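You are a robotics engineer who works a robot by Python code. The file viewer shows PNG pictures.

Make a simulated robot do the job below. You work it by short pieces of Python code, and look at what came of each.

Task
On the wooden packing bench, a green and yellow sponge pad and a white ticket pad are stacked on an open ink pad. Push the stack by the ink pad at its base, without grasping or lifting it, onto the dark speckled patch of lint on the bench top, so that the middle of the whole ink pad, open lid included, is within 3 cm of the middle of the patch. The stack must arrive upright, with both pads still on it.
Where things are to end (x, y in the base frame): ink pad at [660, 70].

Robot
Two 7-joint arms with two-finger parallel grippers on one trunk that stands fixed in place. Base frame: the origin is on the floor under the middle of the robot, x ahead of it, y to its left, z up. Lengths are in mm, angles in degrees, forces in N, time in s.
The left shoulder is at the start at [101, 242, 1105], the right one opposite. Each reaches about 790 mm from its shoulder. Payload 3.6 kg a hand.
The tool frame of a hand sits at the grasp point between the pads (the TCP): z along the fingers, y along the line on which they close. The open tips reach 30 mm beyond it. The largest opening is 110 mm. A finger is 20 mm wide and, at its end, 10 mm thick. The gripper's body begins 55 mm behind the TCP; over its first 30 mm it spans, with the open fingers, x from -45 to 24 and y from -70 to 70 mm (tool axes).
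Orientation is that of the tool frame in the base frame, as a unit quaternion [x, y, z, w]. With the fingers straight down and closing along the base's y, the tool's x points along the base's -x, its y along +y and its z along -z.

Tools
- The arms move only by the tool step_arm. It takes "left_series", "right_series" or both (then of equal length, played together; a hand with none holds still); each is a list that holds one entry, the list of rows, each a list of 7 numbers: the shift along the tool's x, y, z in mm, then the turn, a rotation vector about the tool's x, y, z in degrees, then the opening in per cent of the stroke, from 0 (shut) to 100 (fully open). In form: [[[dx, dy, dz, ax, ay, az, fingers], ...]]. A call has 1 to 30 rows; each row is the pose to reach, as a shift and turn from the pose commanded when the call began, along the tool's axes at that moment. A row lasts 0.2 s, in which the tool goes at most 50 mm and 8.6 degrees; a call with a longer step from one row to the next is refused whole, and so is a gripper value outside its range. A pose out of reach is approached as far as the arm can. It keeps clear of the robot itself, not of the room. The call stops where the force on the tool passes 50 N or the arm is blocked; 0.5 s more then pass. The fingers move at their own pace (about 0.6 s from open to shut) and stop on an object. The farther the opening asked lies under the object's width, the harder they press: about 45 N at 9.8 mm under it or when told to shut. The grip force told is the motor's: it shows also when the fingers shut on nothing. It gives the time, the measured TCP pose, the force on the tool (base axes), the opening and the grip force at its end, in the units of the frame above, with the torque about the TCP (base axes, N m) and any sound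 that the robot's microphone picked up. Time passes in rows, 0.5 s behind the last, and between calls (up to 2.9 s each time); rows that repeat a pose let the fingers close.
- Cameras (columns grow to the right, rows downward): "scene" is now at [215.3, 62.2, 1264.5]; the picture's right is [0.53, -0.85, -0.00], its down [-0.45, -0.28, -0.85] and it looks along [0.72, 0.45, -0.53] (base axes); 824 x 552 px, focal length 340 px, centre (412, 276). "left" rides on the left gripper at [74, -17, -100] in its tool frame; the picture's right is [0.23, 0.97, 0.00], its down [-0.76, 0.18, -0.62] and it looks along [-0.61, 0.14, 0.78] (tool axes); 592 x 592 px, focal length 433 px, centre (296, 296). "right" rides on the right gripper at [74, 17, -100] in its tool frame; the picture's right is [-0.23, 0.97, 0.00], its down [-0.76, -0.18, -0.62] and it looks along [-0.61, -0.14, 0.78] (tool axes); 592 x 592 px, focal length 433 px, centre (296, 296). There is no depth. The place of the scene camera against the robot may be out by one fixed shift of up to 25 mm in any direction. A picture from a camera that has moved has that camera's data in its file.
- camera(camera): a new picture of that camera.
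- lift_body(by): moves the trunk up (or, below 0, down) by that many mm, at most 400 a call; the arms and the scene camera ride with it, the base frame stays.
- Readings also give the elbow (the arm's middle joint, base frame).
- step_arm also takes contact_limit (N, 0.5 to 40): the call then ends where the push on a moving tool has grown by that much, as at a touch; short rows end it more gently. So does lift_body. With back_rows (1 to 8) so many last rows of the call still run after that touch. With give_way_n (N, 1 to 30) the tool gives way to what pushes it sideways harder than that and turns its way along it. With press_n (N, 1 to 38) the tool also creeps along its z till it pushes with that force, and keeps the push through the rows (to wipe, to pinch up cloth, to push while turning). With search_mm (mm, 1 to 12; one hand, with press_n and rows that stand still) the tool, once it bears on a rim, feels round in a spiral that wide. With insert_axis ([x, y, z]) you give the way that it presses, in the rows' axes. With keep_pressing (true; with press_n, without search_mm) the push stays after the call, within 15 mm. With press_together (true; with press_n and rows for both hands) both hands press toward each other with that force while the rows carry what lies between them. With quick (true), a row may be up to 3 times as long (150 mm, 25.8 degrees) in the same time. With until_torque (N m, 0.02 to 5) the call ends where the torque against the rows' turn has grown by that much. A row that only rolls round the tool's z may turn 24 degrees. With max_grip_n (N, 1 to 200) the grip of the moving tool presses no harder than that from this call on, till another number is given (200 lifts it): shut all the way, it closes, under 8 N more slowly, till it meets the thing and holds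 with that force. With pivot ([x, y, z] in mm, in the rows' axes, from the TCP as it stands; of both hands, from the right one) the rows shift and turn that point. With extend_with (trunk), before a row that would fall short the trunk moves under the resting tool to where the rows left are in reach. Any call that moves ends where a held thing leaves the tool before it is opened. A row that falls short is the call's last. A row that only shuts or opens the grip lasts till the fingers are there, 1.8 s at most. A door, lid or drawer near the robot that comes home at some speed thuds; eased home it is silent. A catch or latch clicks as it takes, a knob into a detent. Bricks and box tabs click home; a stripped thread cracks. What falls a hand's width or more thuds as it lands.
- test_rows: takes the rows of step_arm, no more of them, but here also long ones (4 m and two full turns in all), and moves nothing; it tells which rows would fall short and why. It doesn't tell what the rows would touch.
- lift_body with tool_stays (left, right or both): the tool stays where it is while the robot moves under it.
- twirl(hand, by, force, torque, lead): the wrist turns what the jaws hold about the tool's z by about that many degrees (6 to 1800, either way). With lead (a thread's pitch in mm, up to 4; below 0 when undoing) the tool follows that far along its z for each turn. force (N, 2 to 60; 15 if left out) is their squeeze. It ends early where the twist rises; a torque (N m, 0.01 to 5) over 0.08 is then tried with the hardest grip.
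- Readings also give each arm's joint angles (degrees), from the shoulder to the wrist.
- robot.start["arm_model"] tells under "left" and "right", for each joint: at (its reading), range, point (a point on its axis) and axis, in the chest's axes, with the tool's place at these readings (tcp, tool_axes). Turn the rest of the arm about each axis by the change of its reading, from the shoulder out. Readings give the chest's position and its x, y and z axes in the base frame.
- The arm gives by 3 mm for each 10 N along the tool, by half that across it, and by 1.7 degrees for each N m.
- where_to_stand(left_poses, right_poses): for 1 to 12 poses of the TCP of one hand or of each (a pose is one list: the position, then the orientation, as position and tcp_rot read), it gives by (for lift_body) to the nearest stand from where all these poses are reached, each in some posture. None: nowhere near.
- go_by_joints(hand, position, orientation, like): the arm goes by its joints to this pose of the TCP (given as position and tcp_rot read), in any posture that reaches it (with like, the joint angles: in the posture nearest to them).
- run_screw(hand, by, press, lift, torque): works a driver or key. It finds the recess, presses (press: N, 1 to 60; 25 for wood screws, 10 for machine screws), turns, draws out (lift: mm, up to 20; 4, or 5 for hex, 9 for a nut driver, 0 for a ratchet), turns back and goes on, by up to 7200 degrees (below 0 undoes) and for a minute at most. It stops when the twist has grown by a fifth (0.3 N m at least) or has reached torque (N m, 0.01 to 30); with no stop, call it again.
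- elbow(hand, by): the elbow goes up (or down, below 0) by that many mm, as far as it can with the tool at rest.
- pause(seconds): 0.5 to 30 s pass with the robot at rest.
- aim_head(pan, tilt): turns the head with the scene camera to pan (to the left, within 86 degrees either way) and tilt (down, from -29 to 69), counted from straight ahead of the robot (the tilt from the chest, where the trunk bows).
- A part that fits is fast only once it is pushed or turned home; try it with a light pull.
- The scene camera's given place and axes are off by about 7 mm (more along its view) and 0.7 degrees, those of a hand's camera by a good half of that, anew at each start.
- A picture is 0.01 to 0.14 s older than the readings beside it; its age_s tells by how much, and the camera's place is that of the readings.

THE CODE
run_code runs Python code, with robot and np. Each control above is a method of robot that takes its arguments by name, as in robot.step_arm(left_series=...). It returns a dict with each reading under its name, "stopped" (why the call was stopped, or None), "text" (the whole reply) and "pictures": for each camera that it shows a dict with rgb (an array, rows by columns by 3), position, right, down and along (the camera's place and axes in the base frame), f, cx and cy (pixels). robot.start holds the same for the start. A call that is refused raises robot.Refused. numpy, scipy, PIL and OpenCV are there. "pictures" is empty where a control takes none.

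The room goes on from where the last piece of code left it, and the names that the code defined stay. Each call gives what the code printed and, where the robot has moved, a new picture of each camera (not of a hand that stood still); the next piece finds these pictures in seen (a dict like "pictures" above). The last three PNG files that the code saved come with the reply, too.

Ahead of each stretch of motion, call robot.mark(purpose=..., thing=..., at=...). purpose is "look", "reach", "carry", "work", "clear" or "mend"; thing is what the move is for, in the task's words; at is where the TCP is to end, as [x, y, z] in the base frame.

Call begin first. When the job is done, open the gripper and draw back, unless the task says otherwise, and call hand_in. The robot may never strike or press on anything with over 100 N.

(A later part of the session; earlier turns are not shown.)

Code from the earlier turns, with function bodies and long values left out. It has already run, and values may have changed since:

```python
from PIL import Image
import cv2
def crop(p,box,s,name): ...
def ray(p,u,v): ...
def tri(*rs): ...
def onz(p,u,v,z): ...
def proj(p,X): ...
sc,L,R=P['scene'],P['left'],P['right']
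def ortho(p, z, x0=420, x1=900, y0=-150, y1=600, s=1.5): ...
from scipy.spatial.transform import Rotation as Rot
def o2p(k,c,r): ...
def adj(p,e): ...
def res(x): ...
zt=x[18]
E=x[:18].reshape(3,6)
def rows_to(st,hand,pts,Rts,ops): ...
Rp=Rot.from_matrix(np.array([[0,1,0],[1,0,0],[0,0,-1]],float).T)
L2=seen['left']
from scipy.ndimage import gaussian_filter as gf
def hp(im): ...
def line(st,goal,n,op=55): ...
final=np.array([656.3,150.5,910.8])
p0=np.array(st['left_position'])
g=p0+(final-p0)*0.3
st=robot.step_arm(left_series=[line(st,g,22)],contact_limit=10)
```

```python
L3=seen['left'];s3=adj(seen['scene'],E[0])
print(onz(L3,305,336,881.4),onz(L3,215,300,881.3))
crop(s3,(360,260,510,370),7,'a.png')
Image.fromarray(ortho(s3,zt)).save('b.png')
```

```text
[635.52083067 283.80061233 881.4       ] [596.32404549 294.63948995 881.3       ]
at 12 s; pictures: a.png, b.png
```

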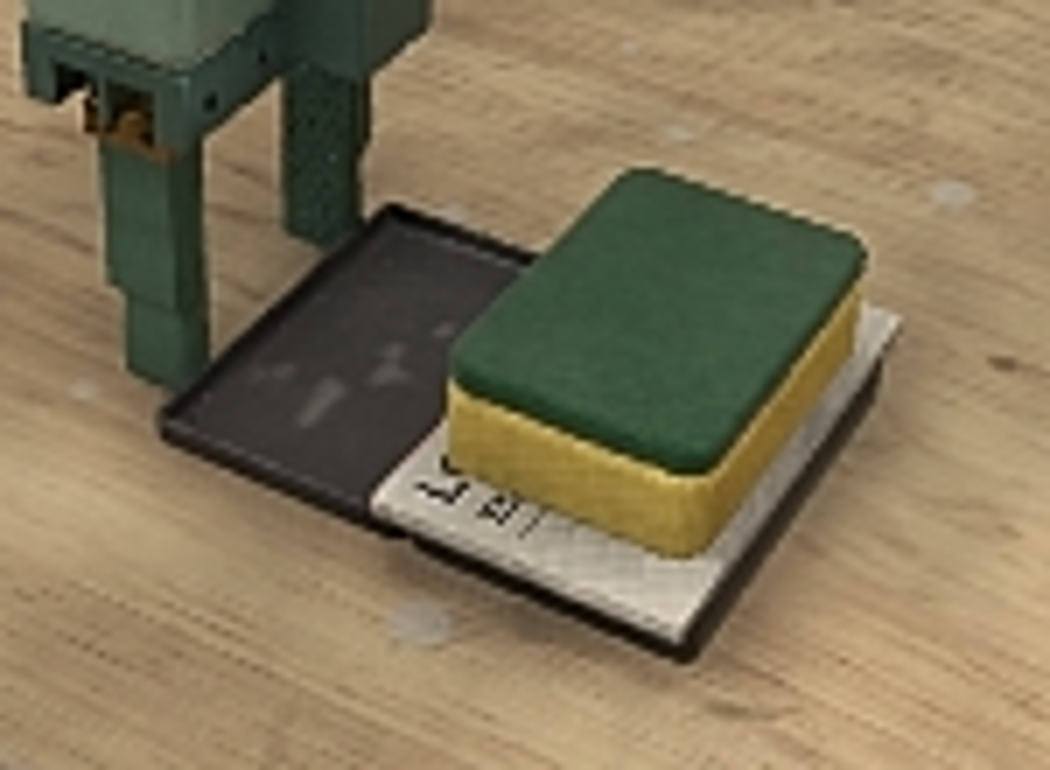

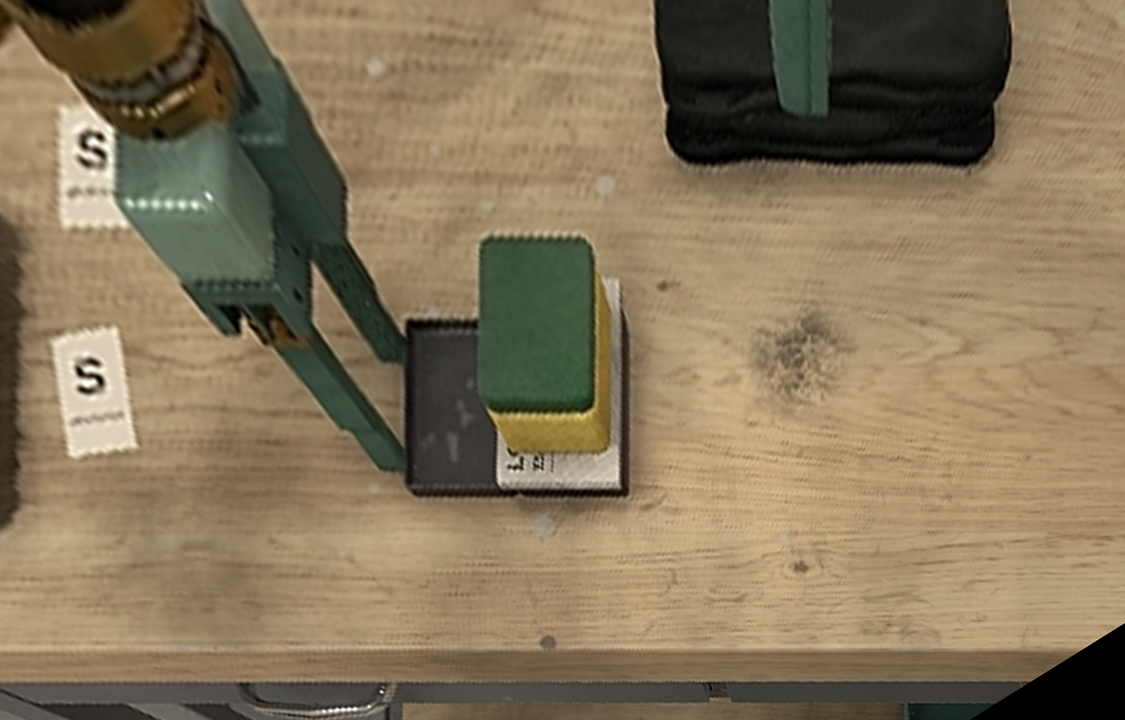

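```python
p0=np.array(st['left_position']);c0=np.array([621.5,252.]);goal=np.array([660.5,69.])
off=p0[:2]-c0; cof=np.array([0,-20.])
def R2(a): return np.array([[np.cos(a),-np.sin(a)],[np.sin(a),np.cos(a)]])
u=np.linspace(0,1,401);w=np.clip(u/0.35,0,1);th=np.radians(14)*(3*w**2-2*w**3)
Ltot=187
q=c0+cof+np.vstack([[0,0],np.cumsum(np.c_[np.sin(th),-np.cos(th)][1:]*Ltot/400,0)])
cen=np.array([a-R2(b)@cof for a,b in zip(q,th)]);print('residual',goal-cen[-1])
cen+=np.outer(u,goal-cen[-1])
tcp=np.array([a+R2(b)@off for a,b in zip(cen,th)])
v=np.array([.15,.35,.6]+[1]*23+[.7,.45,.25,.1]);uu=np.cumsum(v)/v.sum()
rows=[]
for a in uu:
    d=np.array([np.interp(a,u,tcp[:,0])-p0[0],np.interp(a,u,tcp[:,1])-p0[1],-0.4*a])
    rows.append([*map(float,Rp.inv().apply(d)),0,0,float(-np.degrees(np.interp(a,u,th))),55])
print(tcp[::50].round(1))
tr=robot.test_rows(left_series=[rows])['text'];print(tr)
if 'every row' in tr:
    robot.mark(purpose="work",thing="ink pad",at=[*tcp[-1].round(1).tolist(),911])
    st=robot.step_arm(left_series=[rows],contact_limit=10);print(st['text'])
```

```text
residual [6.42882094 0.25346581]
[[622.1 332.7]
 [616.3 309.2]
 [607.9 284.4]
 [609.3 260.7]
 [615.7 238. ]
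 [622.2 215.4]
 [628.6 192.7]
 [635.1 170.1]
 [641.6 147.4]]
every row is in reach
time_s: 20.6
left_position: [640.2, 148.6, 911.2]
left_tcp_rot: [0.615, 0.789, 0.001, -0.002]
left_ft_force: [-0.5, 1.1, -0.8]
left_torque: [0.0, -0.01, 0.01]
left_opening: 60.9
left_gripper_force: 0.0
left_joint angles: [101.6, 19.2, -87.6, 61.0, 123.8, -111.2, 2.1]
left_elbow: [404.2, 318.9, 1095.4]
right_position: [413.1, -8.3, 1168.1]
right_tcp_rot: [0.0, 1.0, 0.0, -0.001]
right_ft_force: [0.0, -0.3, 0.7]
right_torque: [0.03, 0.0, 0.04]
right_opening: 109.5
right_gripper_force: 0.1
right_joint angles: [142.3, 13.1, -89.7, 90.6, -93.2, 121.5, -141.5]
right_elbow: [343.7, -285.7, 1298.7]
left joints allow a turn about the tool's z of: [190.0, -200.0]
trunk travel left (down, up): [-222.0, 541.0]
chest position: [82.5, 0.6, 1109.1]
chest axes: [[0.9738, 0.0, -0.2274], [0.0, 1.0, -0.0001], [0.2274, 0.0001, 0.9738]]
head pan, tilt: [31.8, 32.2]
at 21 s; pictures: scene, left
```

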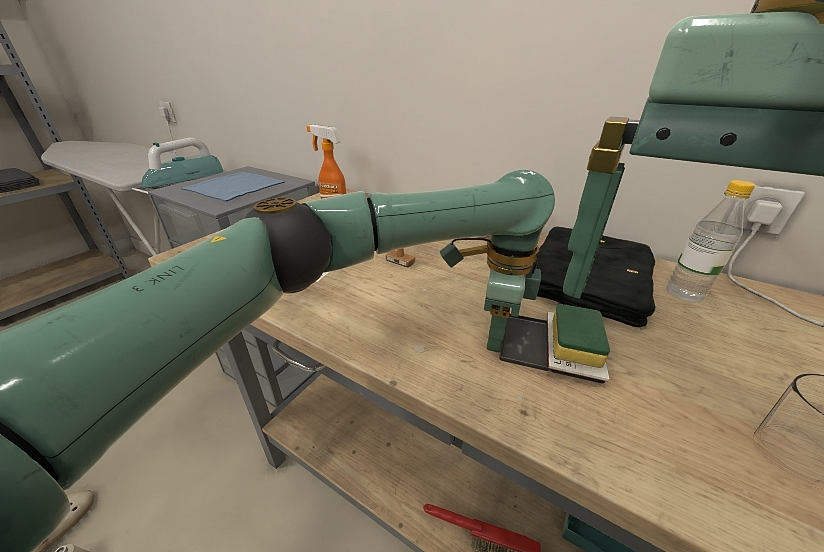

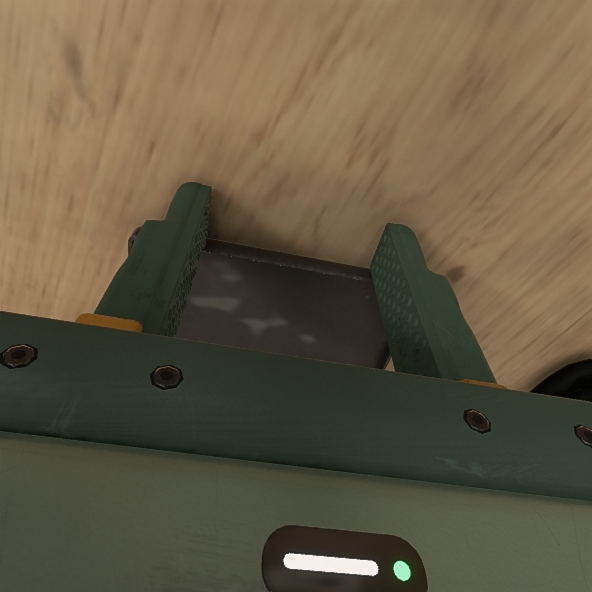

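```python
L4=seen['left'];s4=adj(seen['scene'],E[0])
a=onz(L4,305,338,881.4)[:2];b=onz(L4,214,302,881.3)[:2]
a0=np.array([628.2,353.8]);b0=np.array([588.5,364.7])
ang=np.arctan2(*(a-b)[::-1])-np.arctan2(*(a0-b0)[::-1])
print(np.degrees(ang),a+R2(ang)@(np.array([613.5,322])-a0))
crop(s4,(475,285,635,400),7,'a.png')
im=ortho(s4,zt).copy();cv2.circle(im,(int((600-68)*1.5),int((900-660)*1.5)),45,(255,0,0),1);Image.fromarray(im).save('b.png')
```

```text
14.253743910306946 [659.69032102  71.26544701]
at 21 s; pictures: a.png, b.png
```

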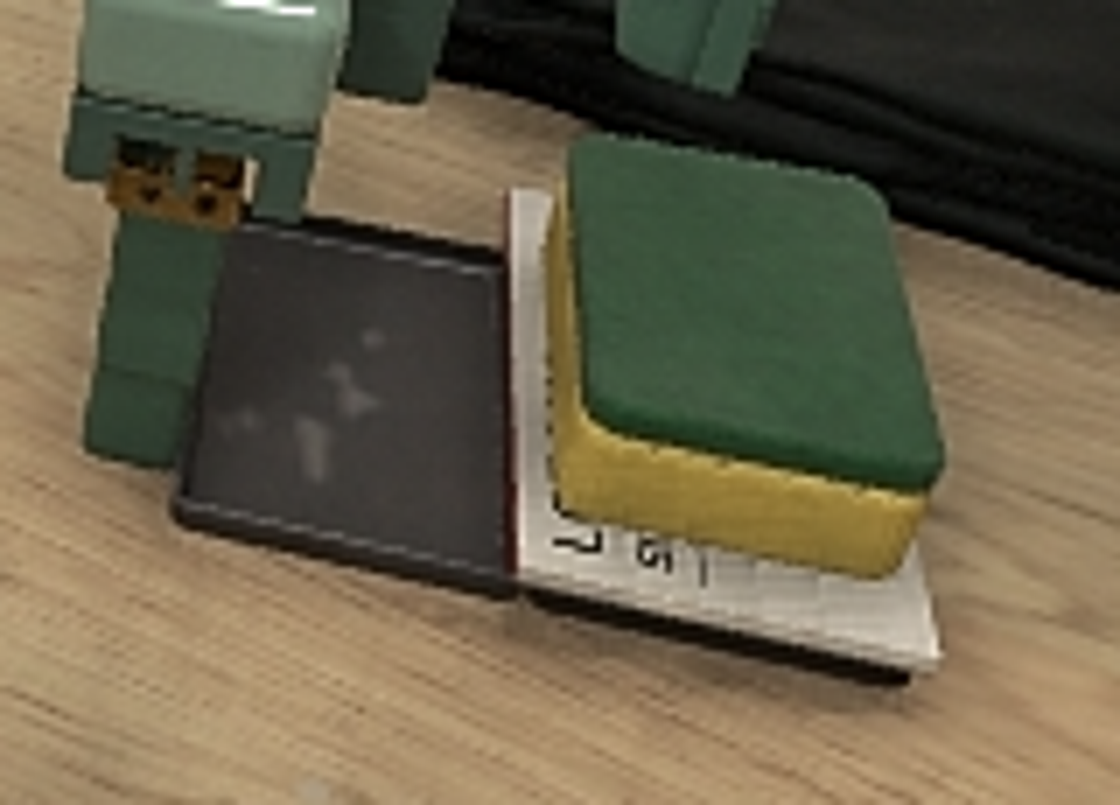

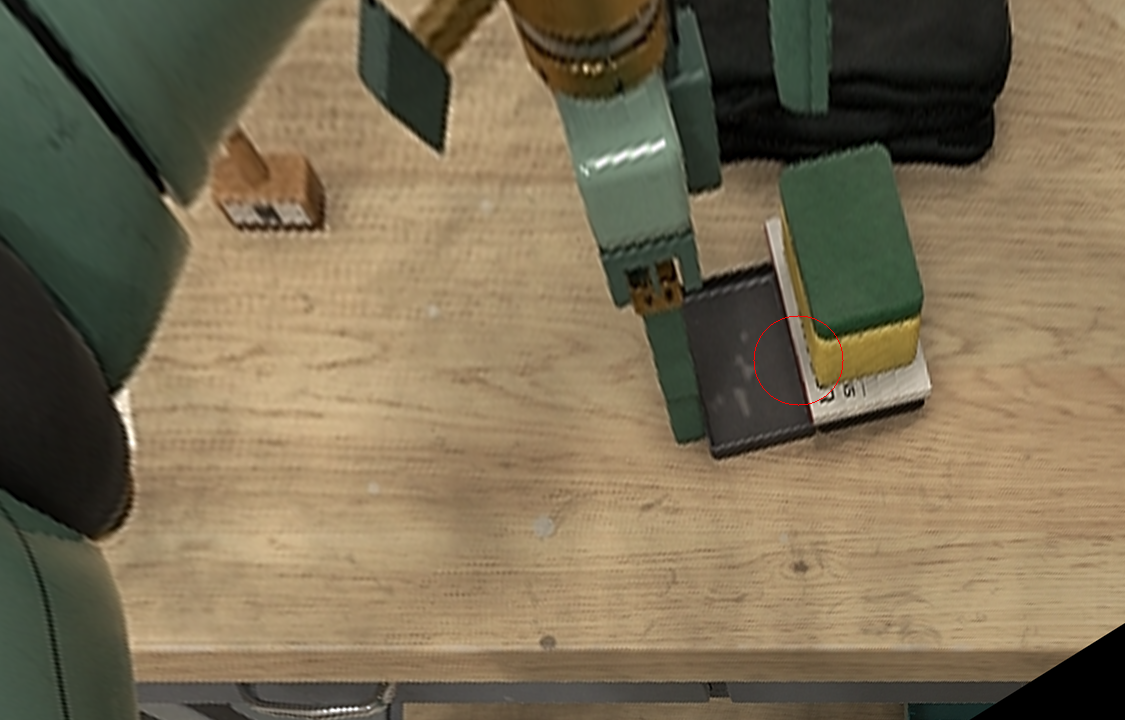

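```python
n=12;t=np.arange(1,n+1)/n;sm=(1-np.cos(np.pi*t))/2
c=np.array([45,0,-8.]);e=np.array([95,0,-130.])
rows=[[*map(float,2*a*(1-a)*c+a*a*e),0,0,0,float(55+45*np.clip((a-.25)/.7,0,1))] for a in sm]
end=np.array(st['left_position'])+Rot.from_quat(st['left_tcp_rot']).apply(e)
robot.mark(purpose="clear",thing="ink pad",at=end.round(1).tolist())
st=robot.step_arm(left_series=[rows]);print(st['text'])
```

```text
time_s: 23.5
left_position: [616.8, 239.2, 1040.0]
left_tcp_rot: [0.616, 0.788, -0.001, 0.002]
left_ft_force: [0.7, 0.4, 0.2]
left_torque: [0.0, 0.01, -0.02]
left_opening: 108.9
left_gripper_force: 0.0
left_joint angles: [115.9, 32.4, -88.0, 67.9, 142.5, -127.8, 6.1]
left_elbow: [372.5, 384.2, 1167.0]
right_position: [411.7, -9.9, 1169.1]
right_tcp_rot: [0.0, 1.0, 0.0, -0.001]
right_ft_force: [0.1, -0.6, 0.0]
right_torque: [-0.02, -0.02, 0.0]
right_opening: 109.5
right_gripper_force: 0.1
right_joint angles: [142.3, 13.1, -89.7, 90.6, -93.2, 121.5, -141.5]
right_elbow: [343.7, -285.7, 1298.7]
left joints allow a turn about the tool's z of: [200.0, -190.0]
trunk travel left (down, up): [-222.0, 541.0]
chest position: [82.5, 0.6, 1109.1]
chest axes: [[0.9738, 0.0, -0.2274], [0.0, 1.0, -0.0001], [0.2274, 0.0001, 0.9738]]
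head pan, tilt: [31.8, 32.2]
at 23 s; pictures: scene, left
```

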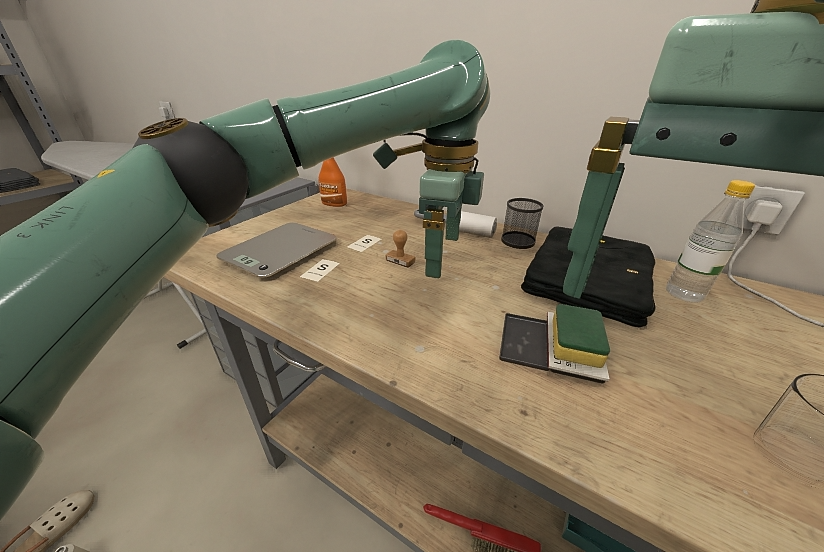

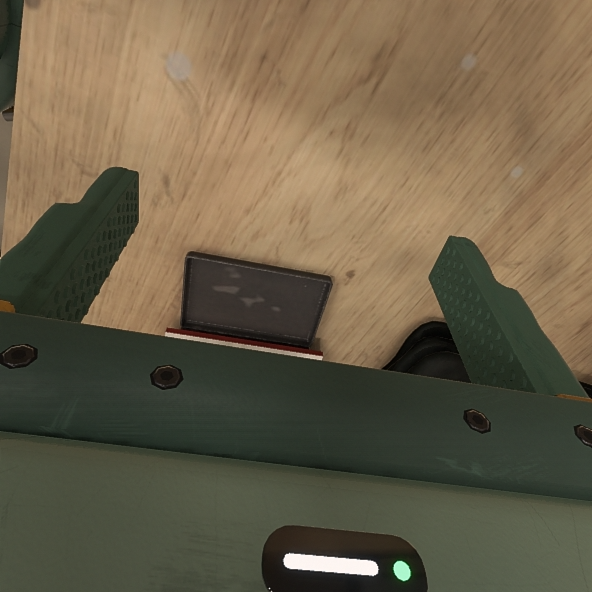

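Request:
hand_in()

```text
Handed in.
```

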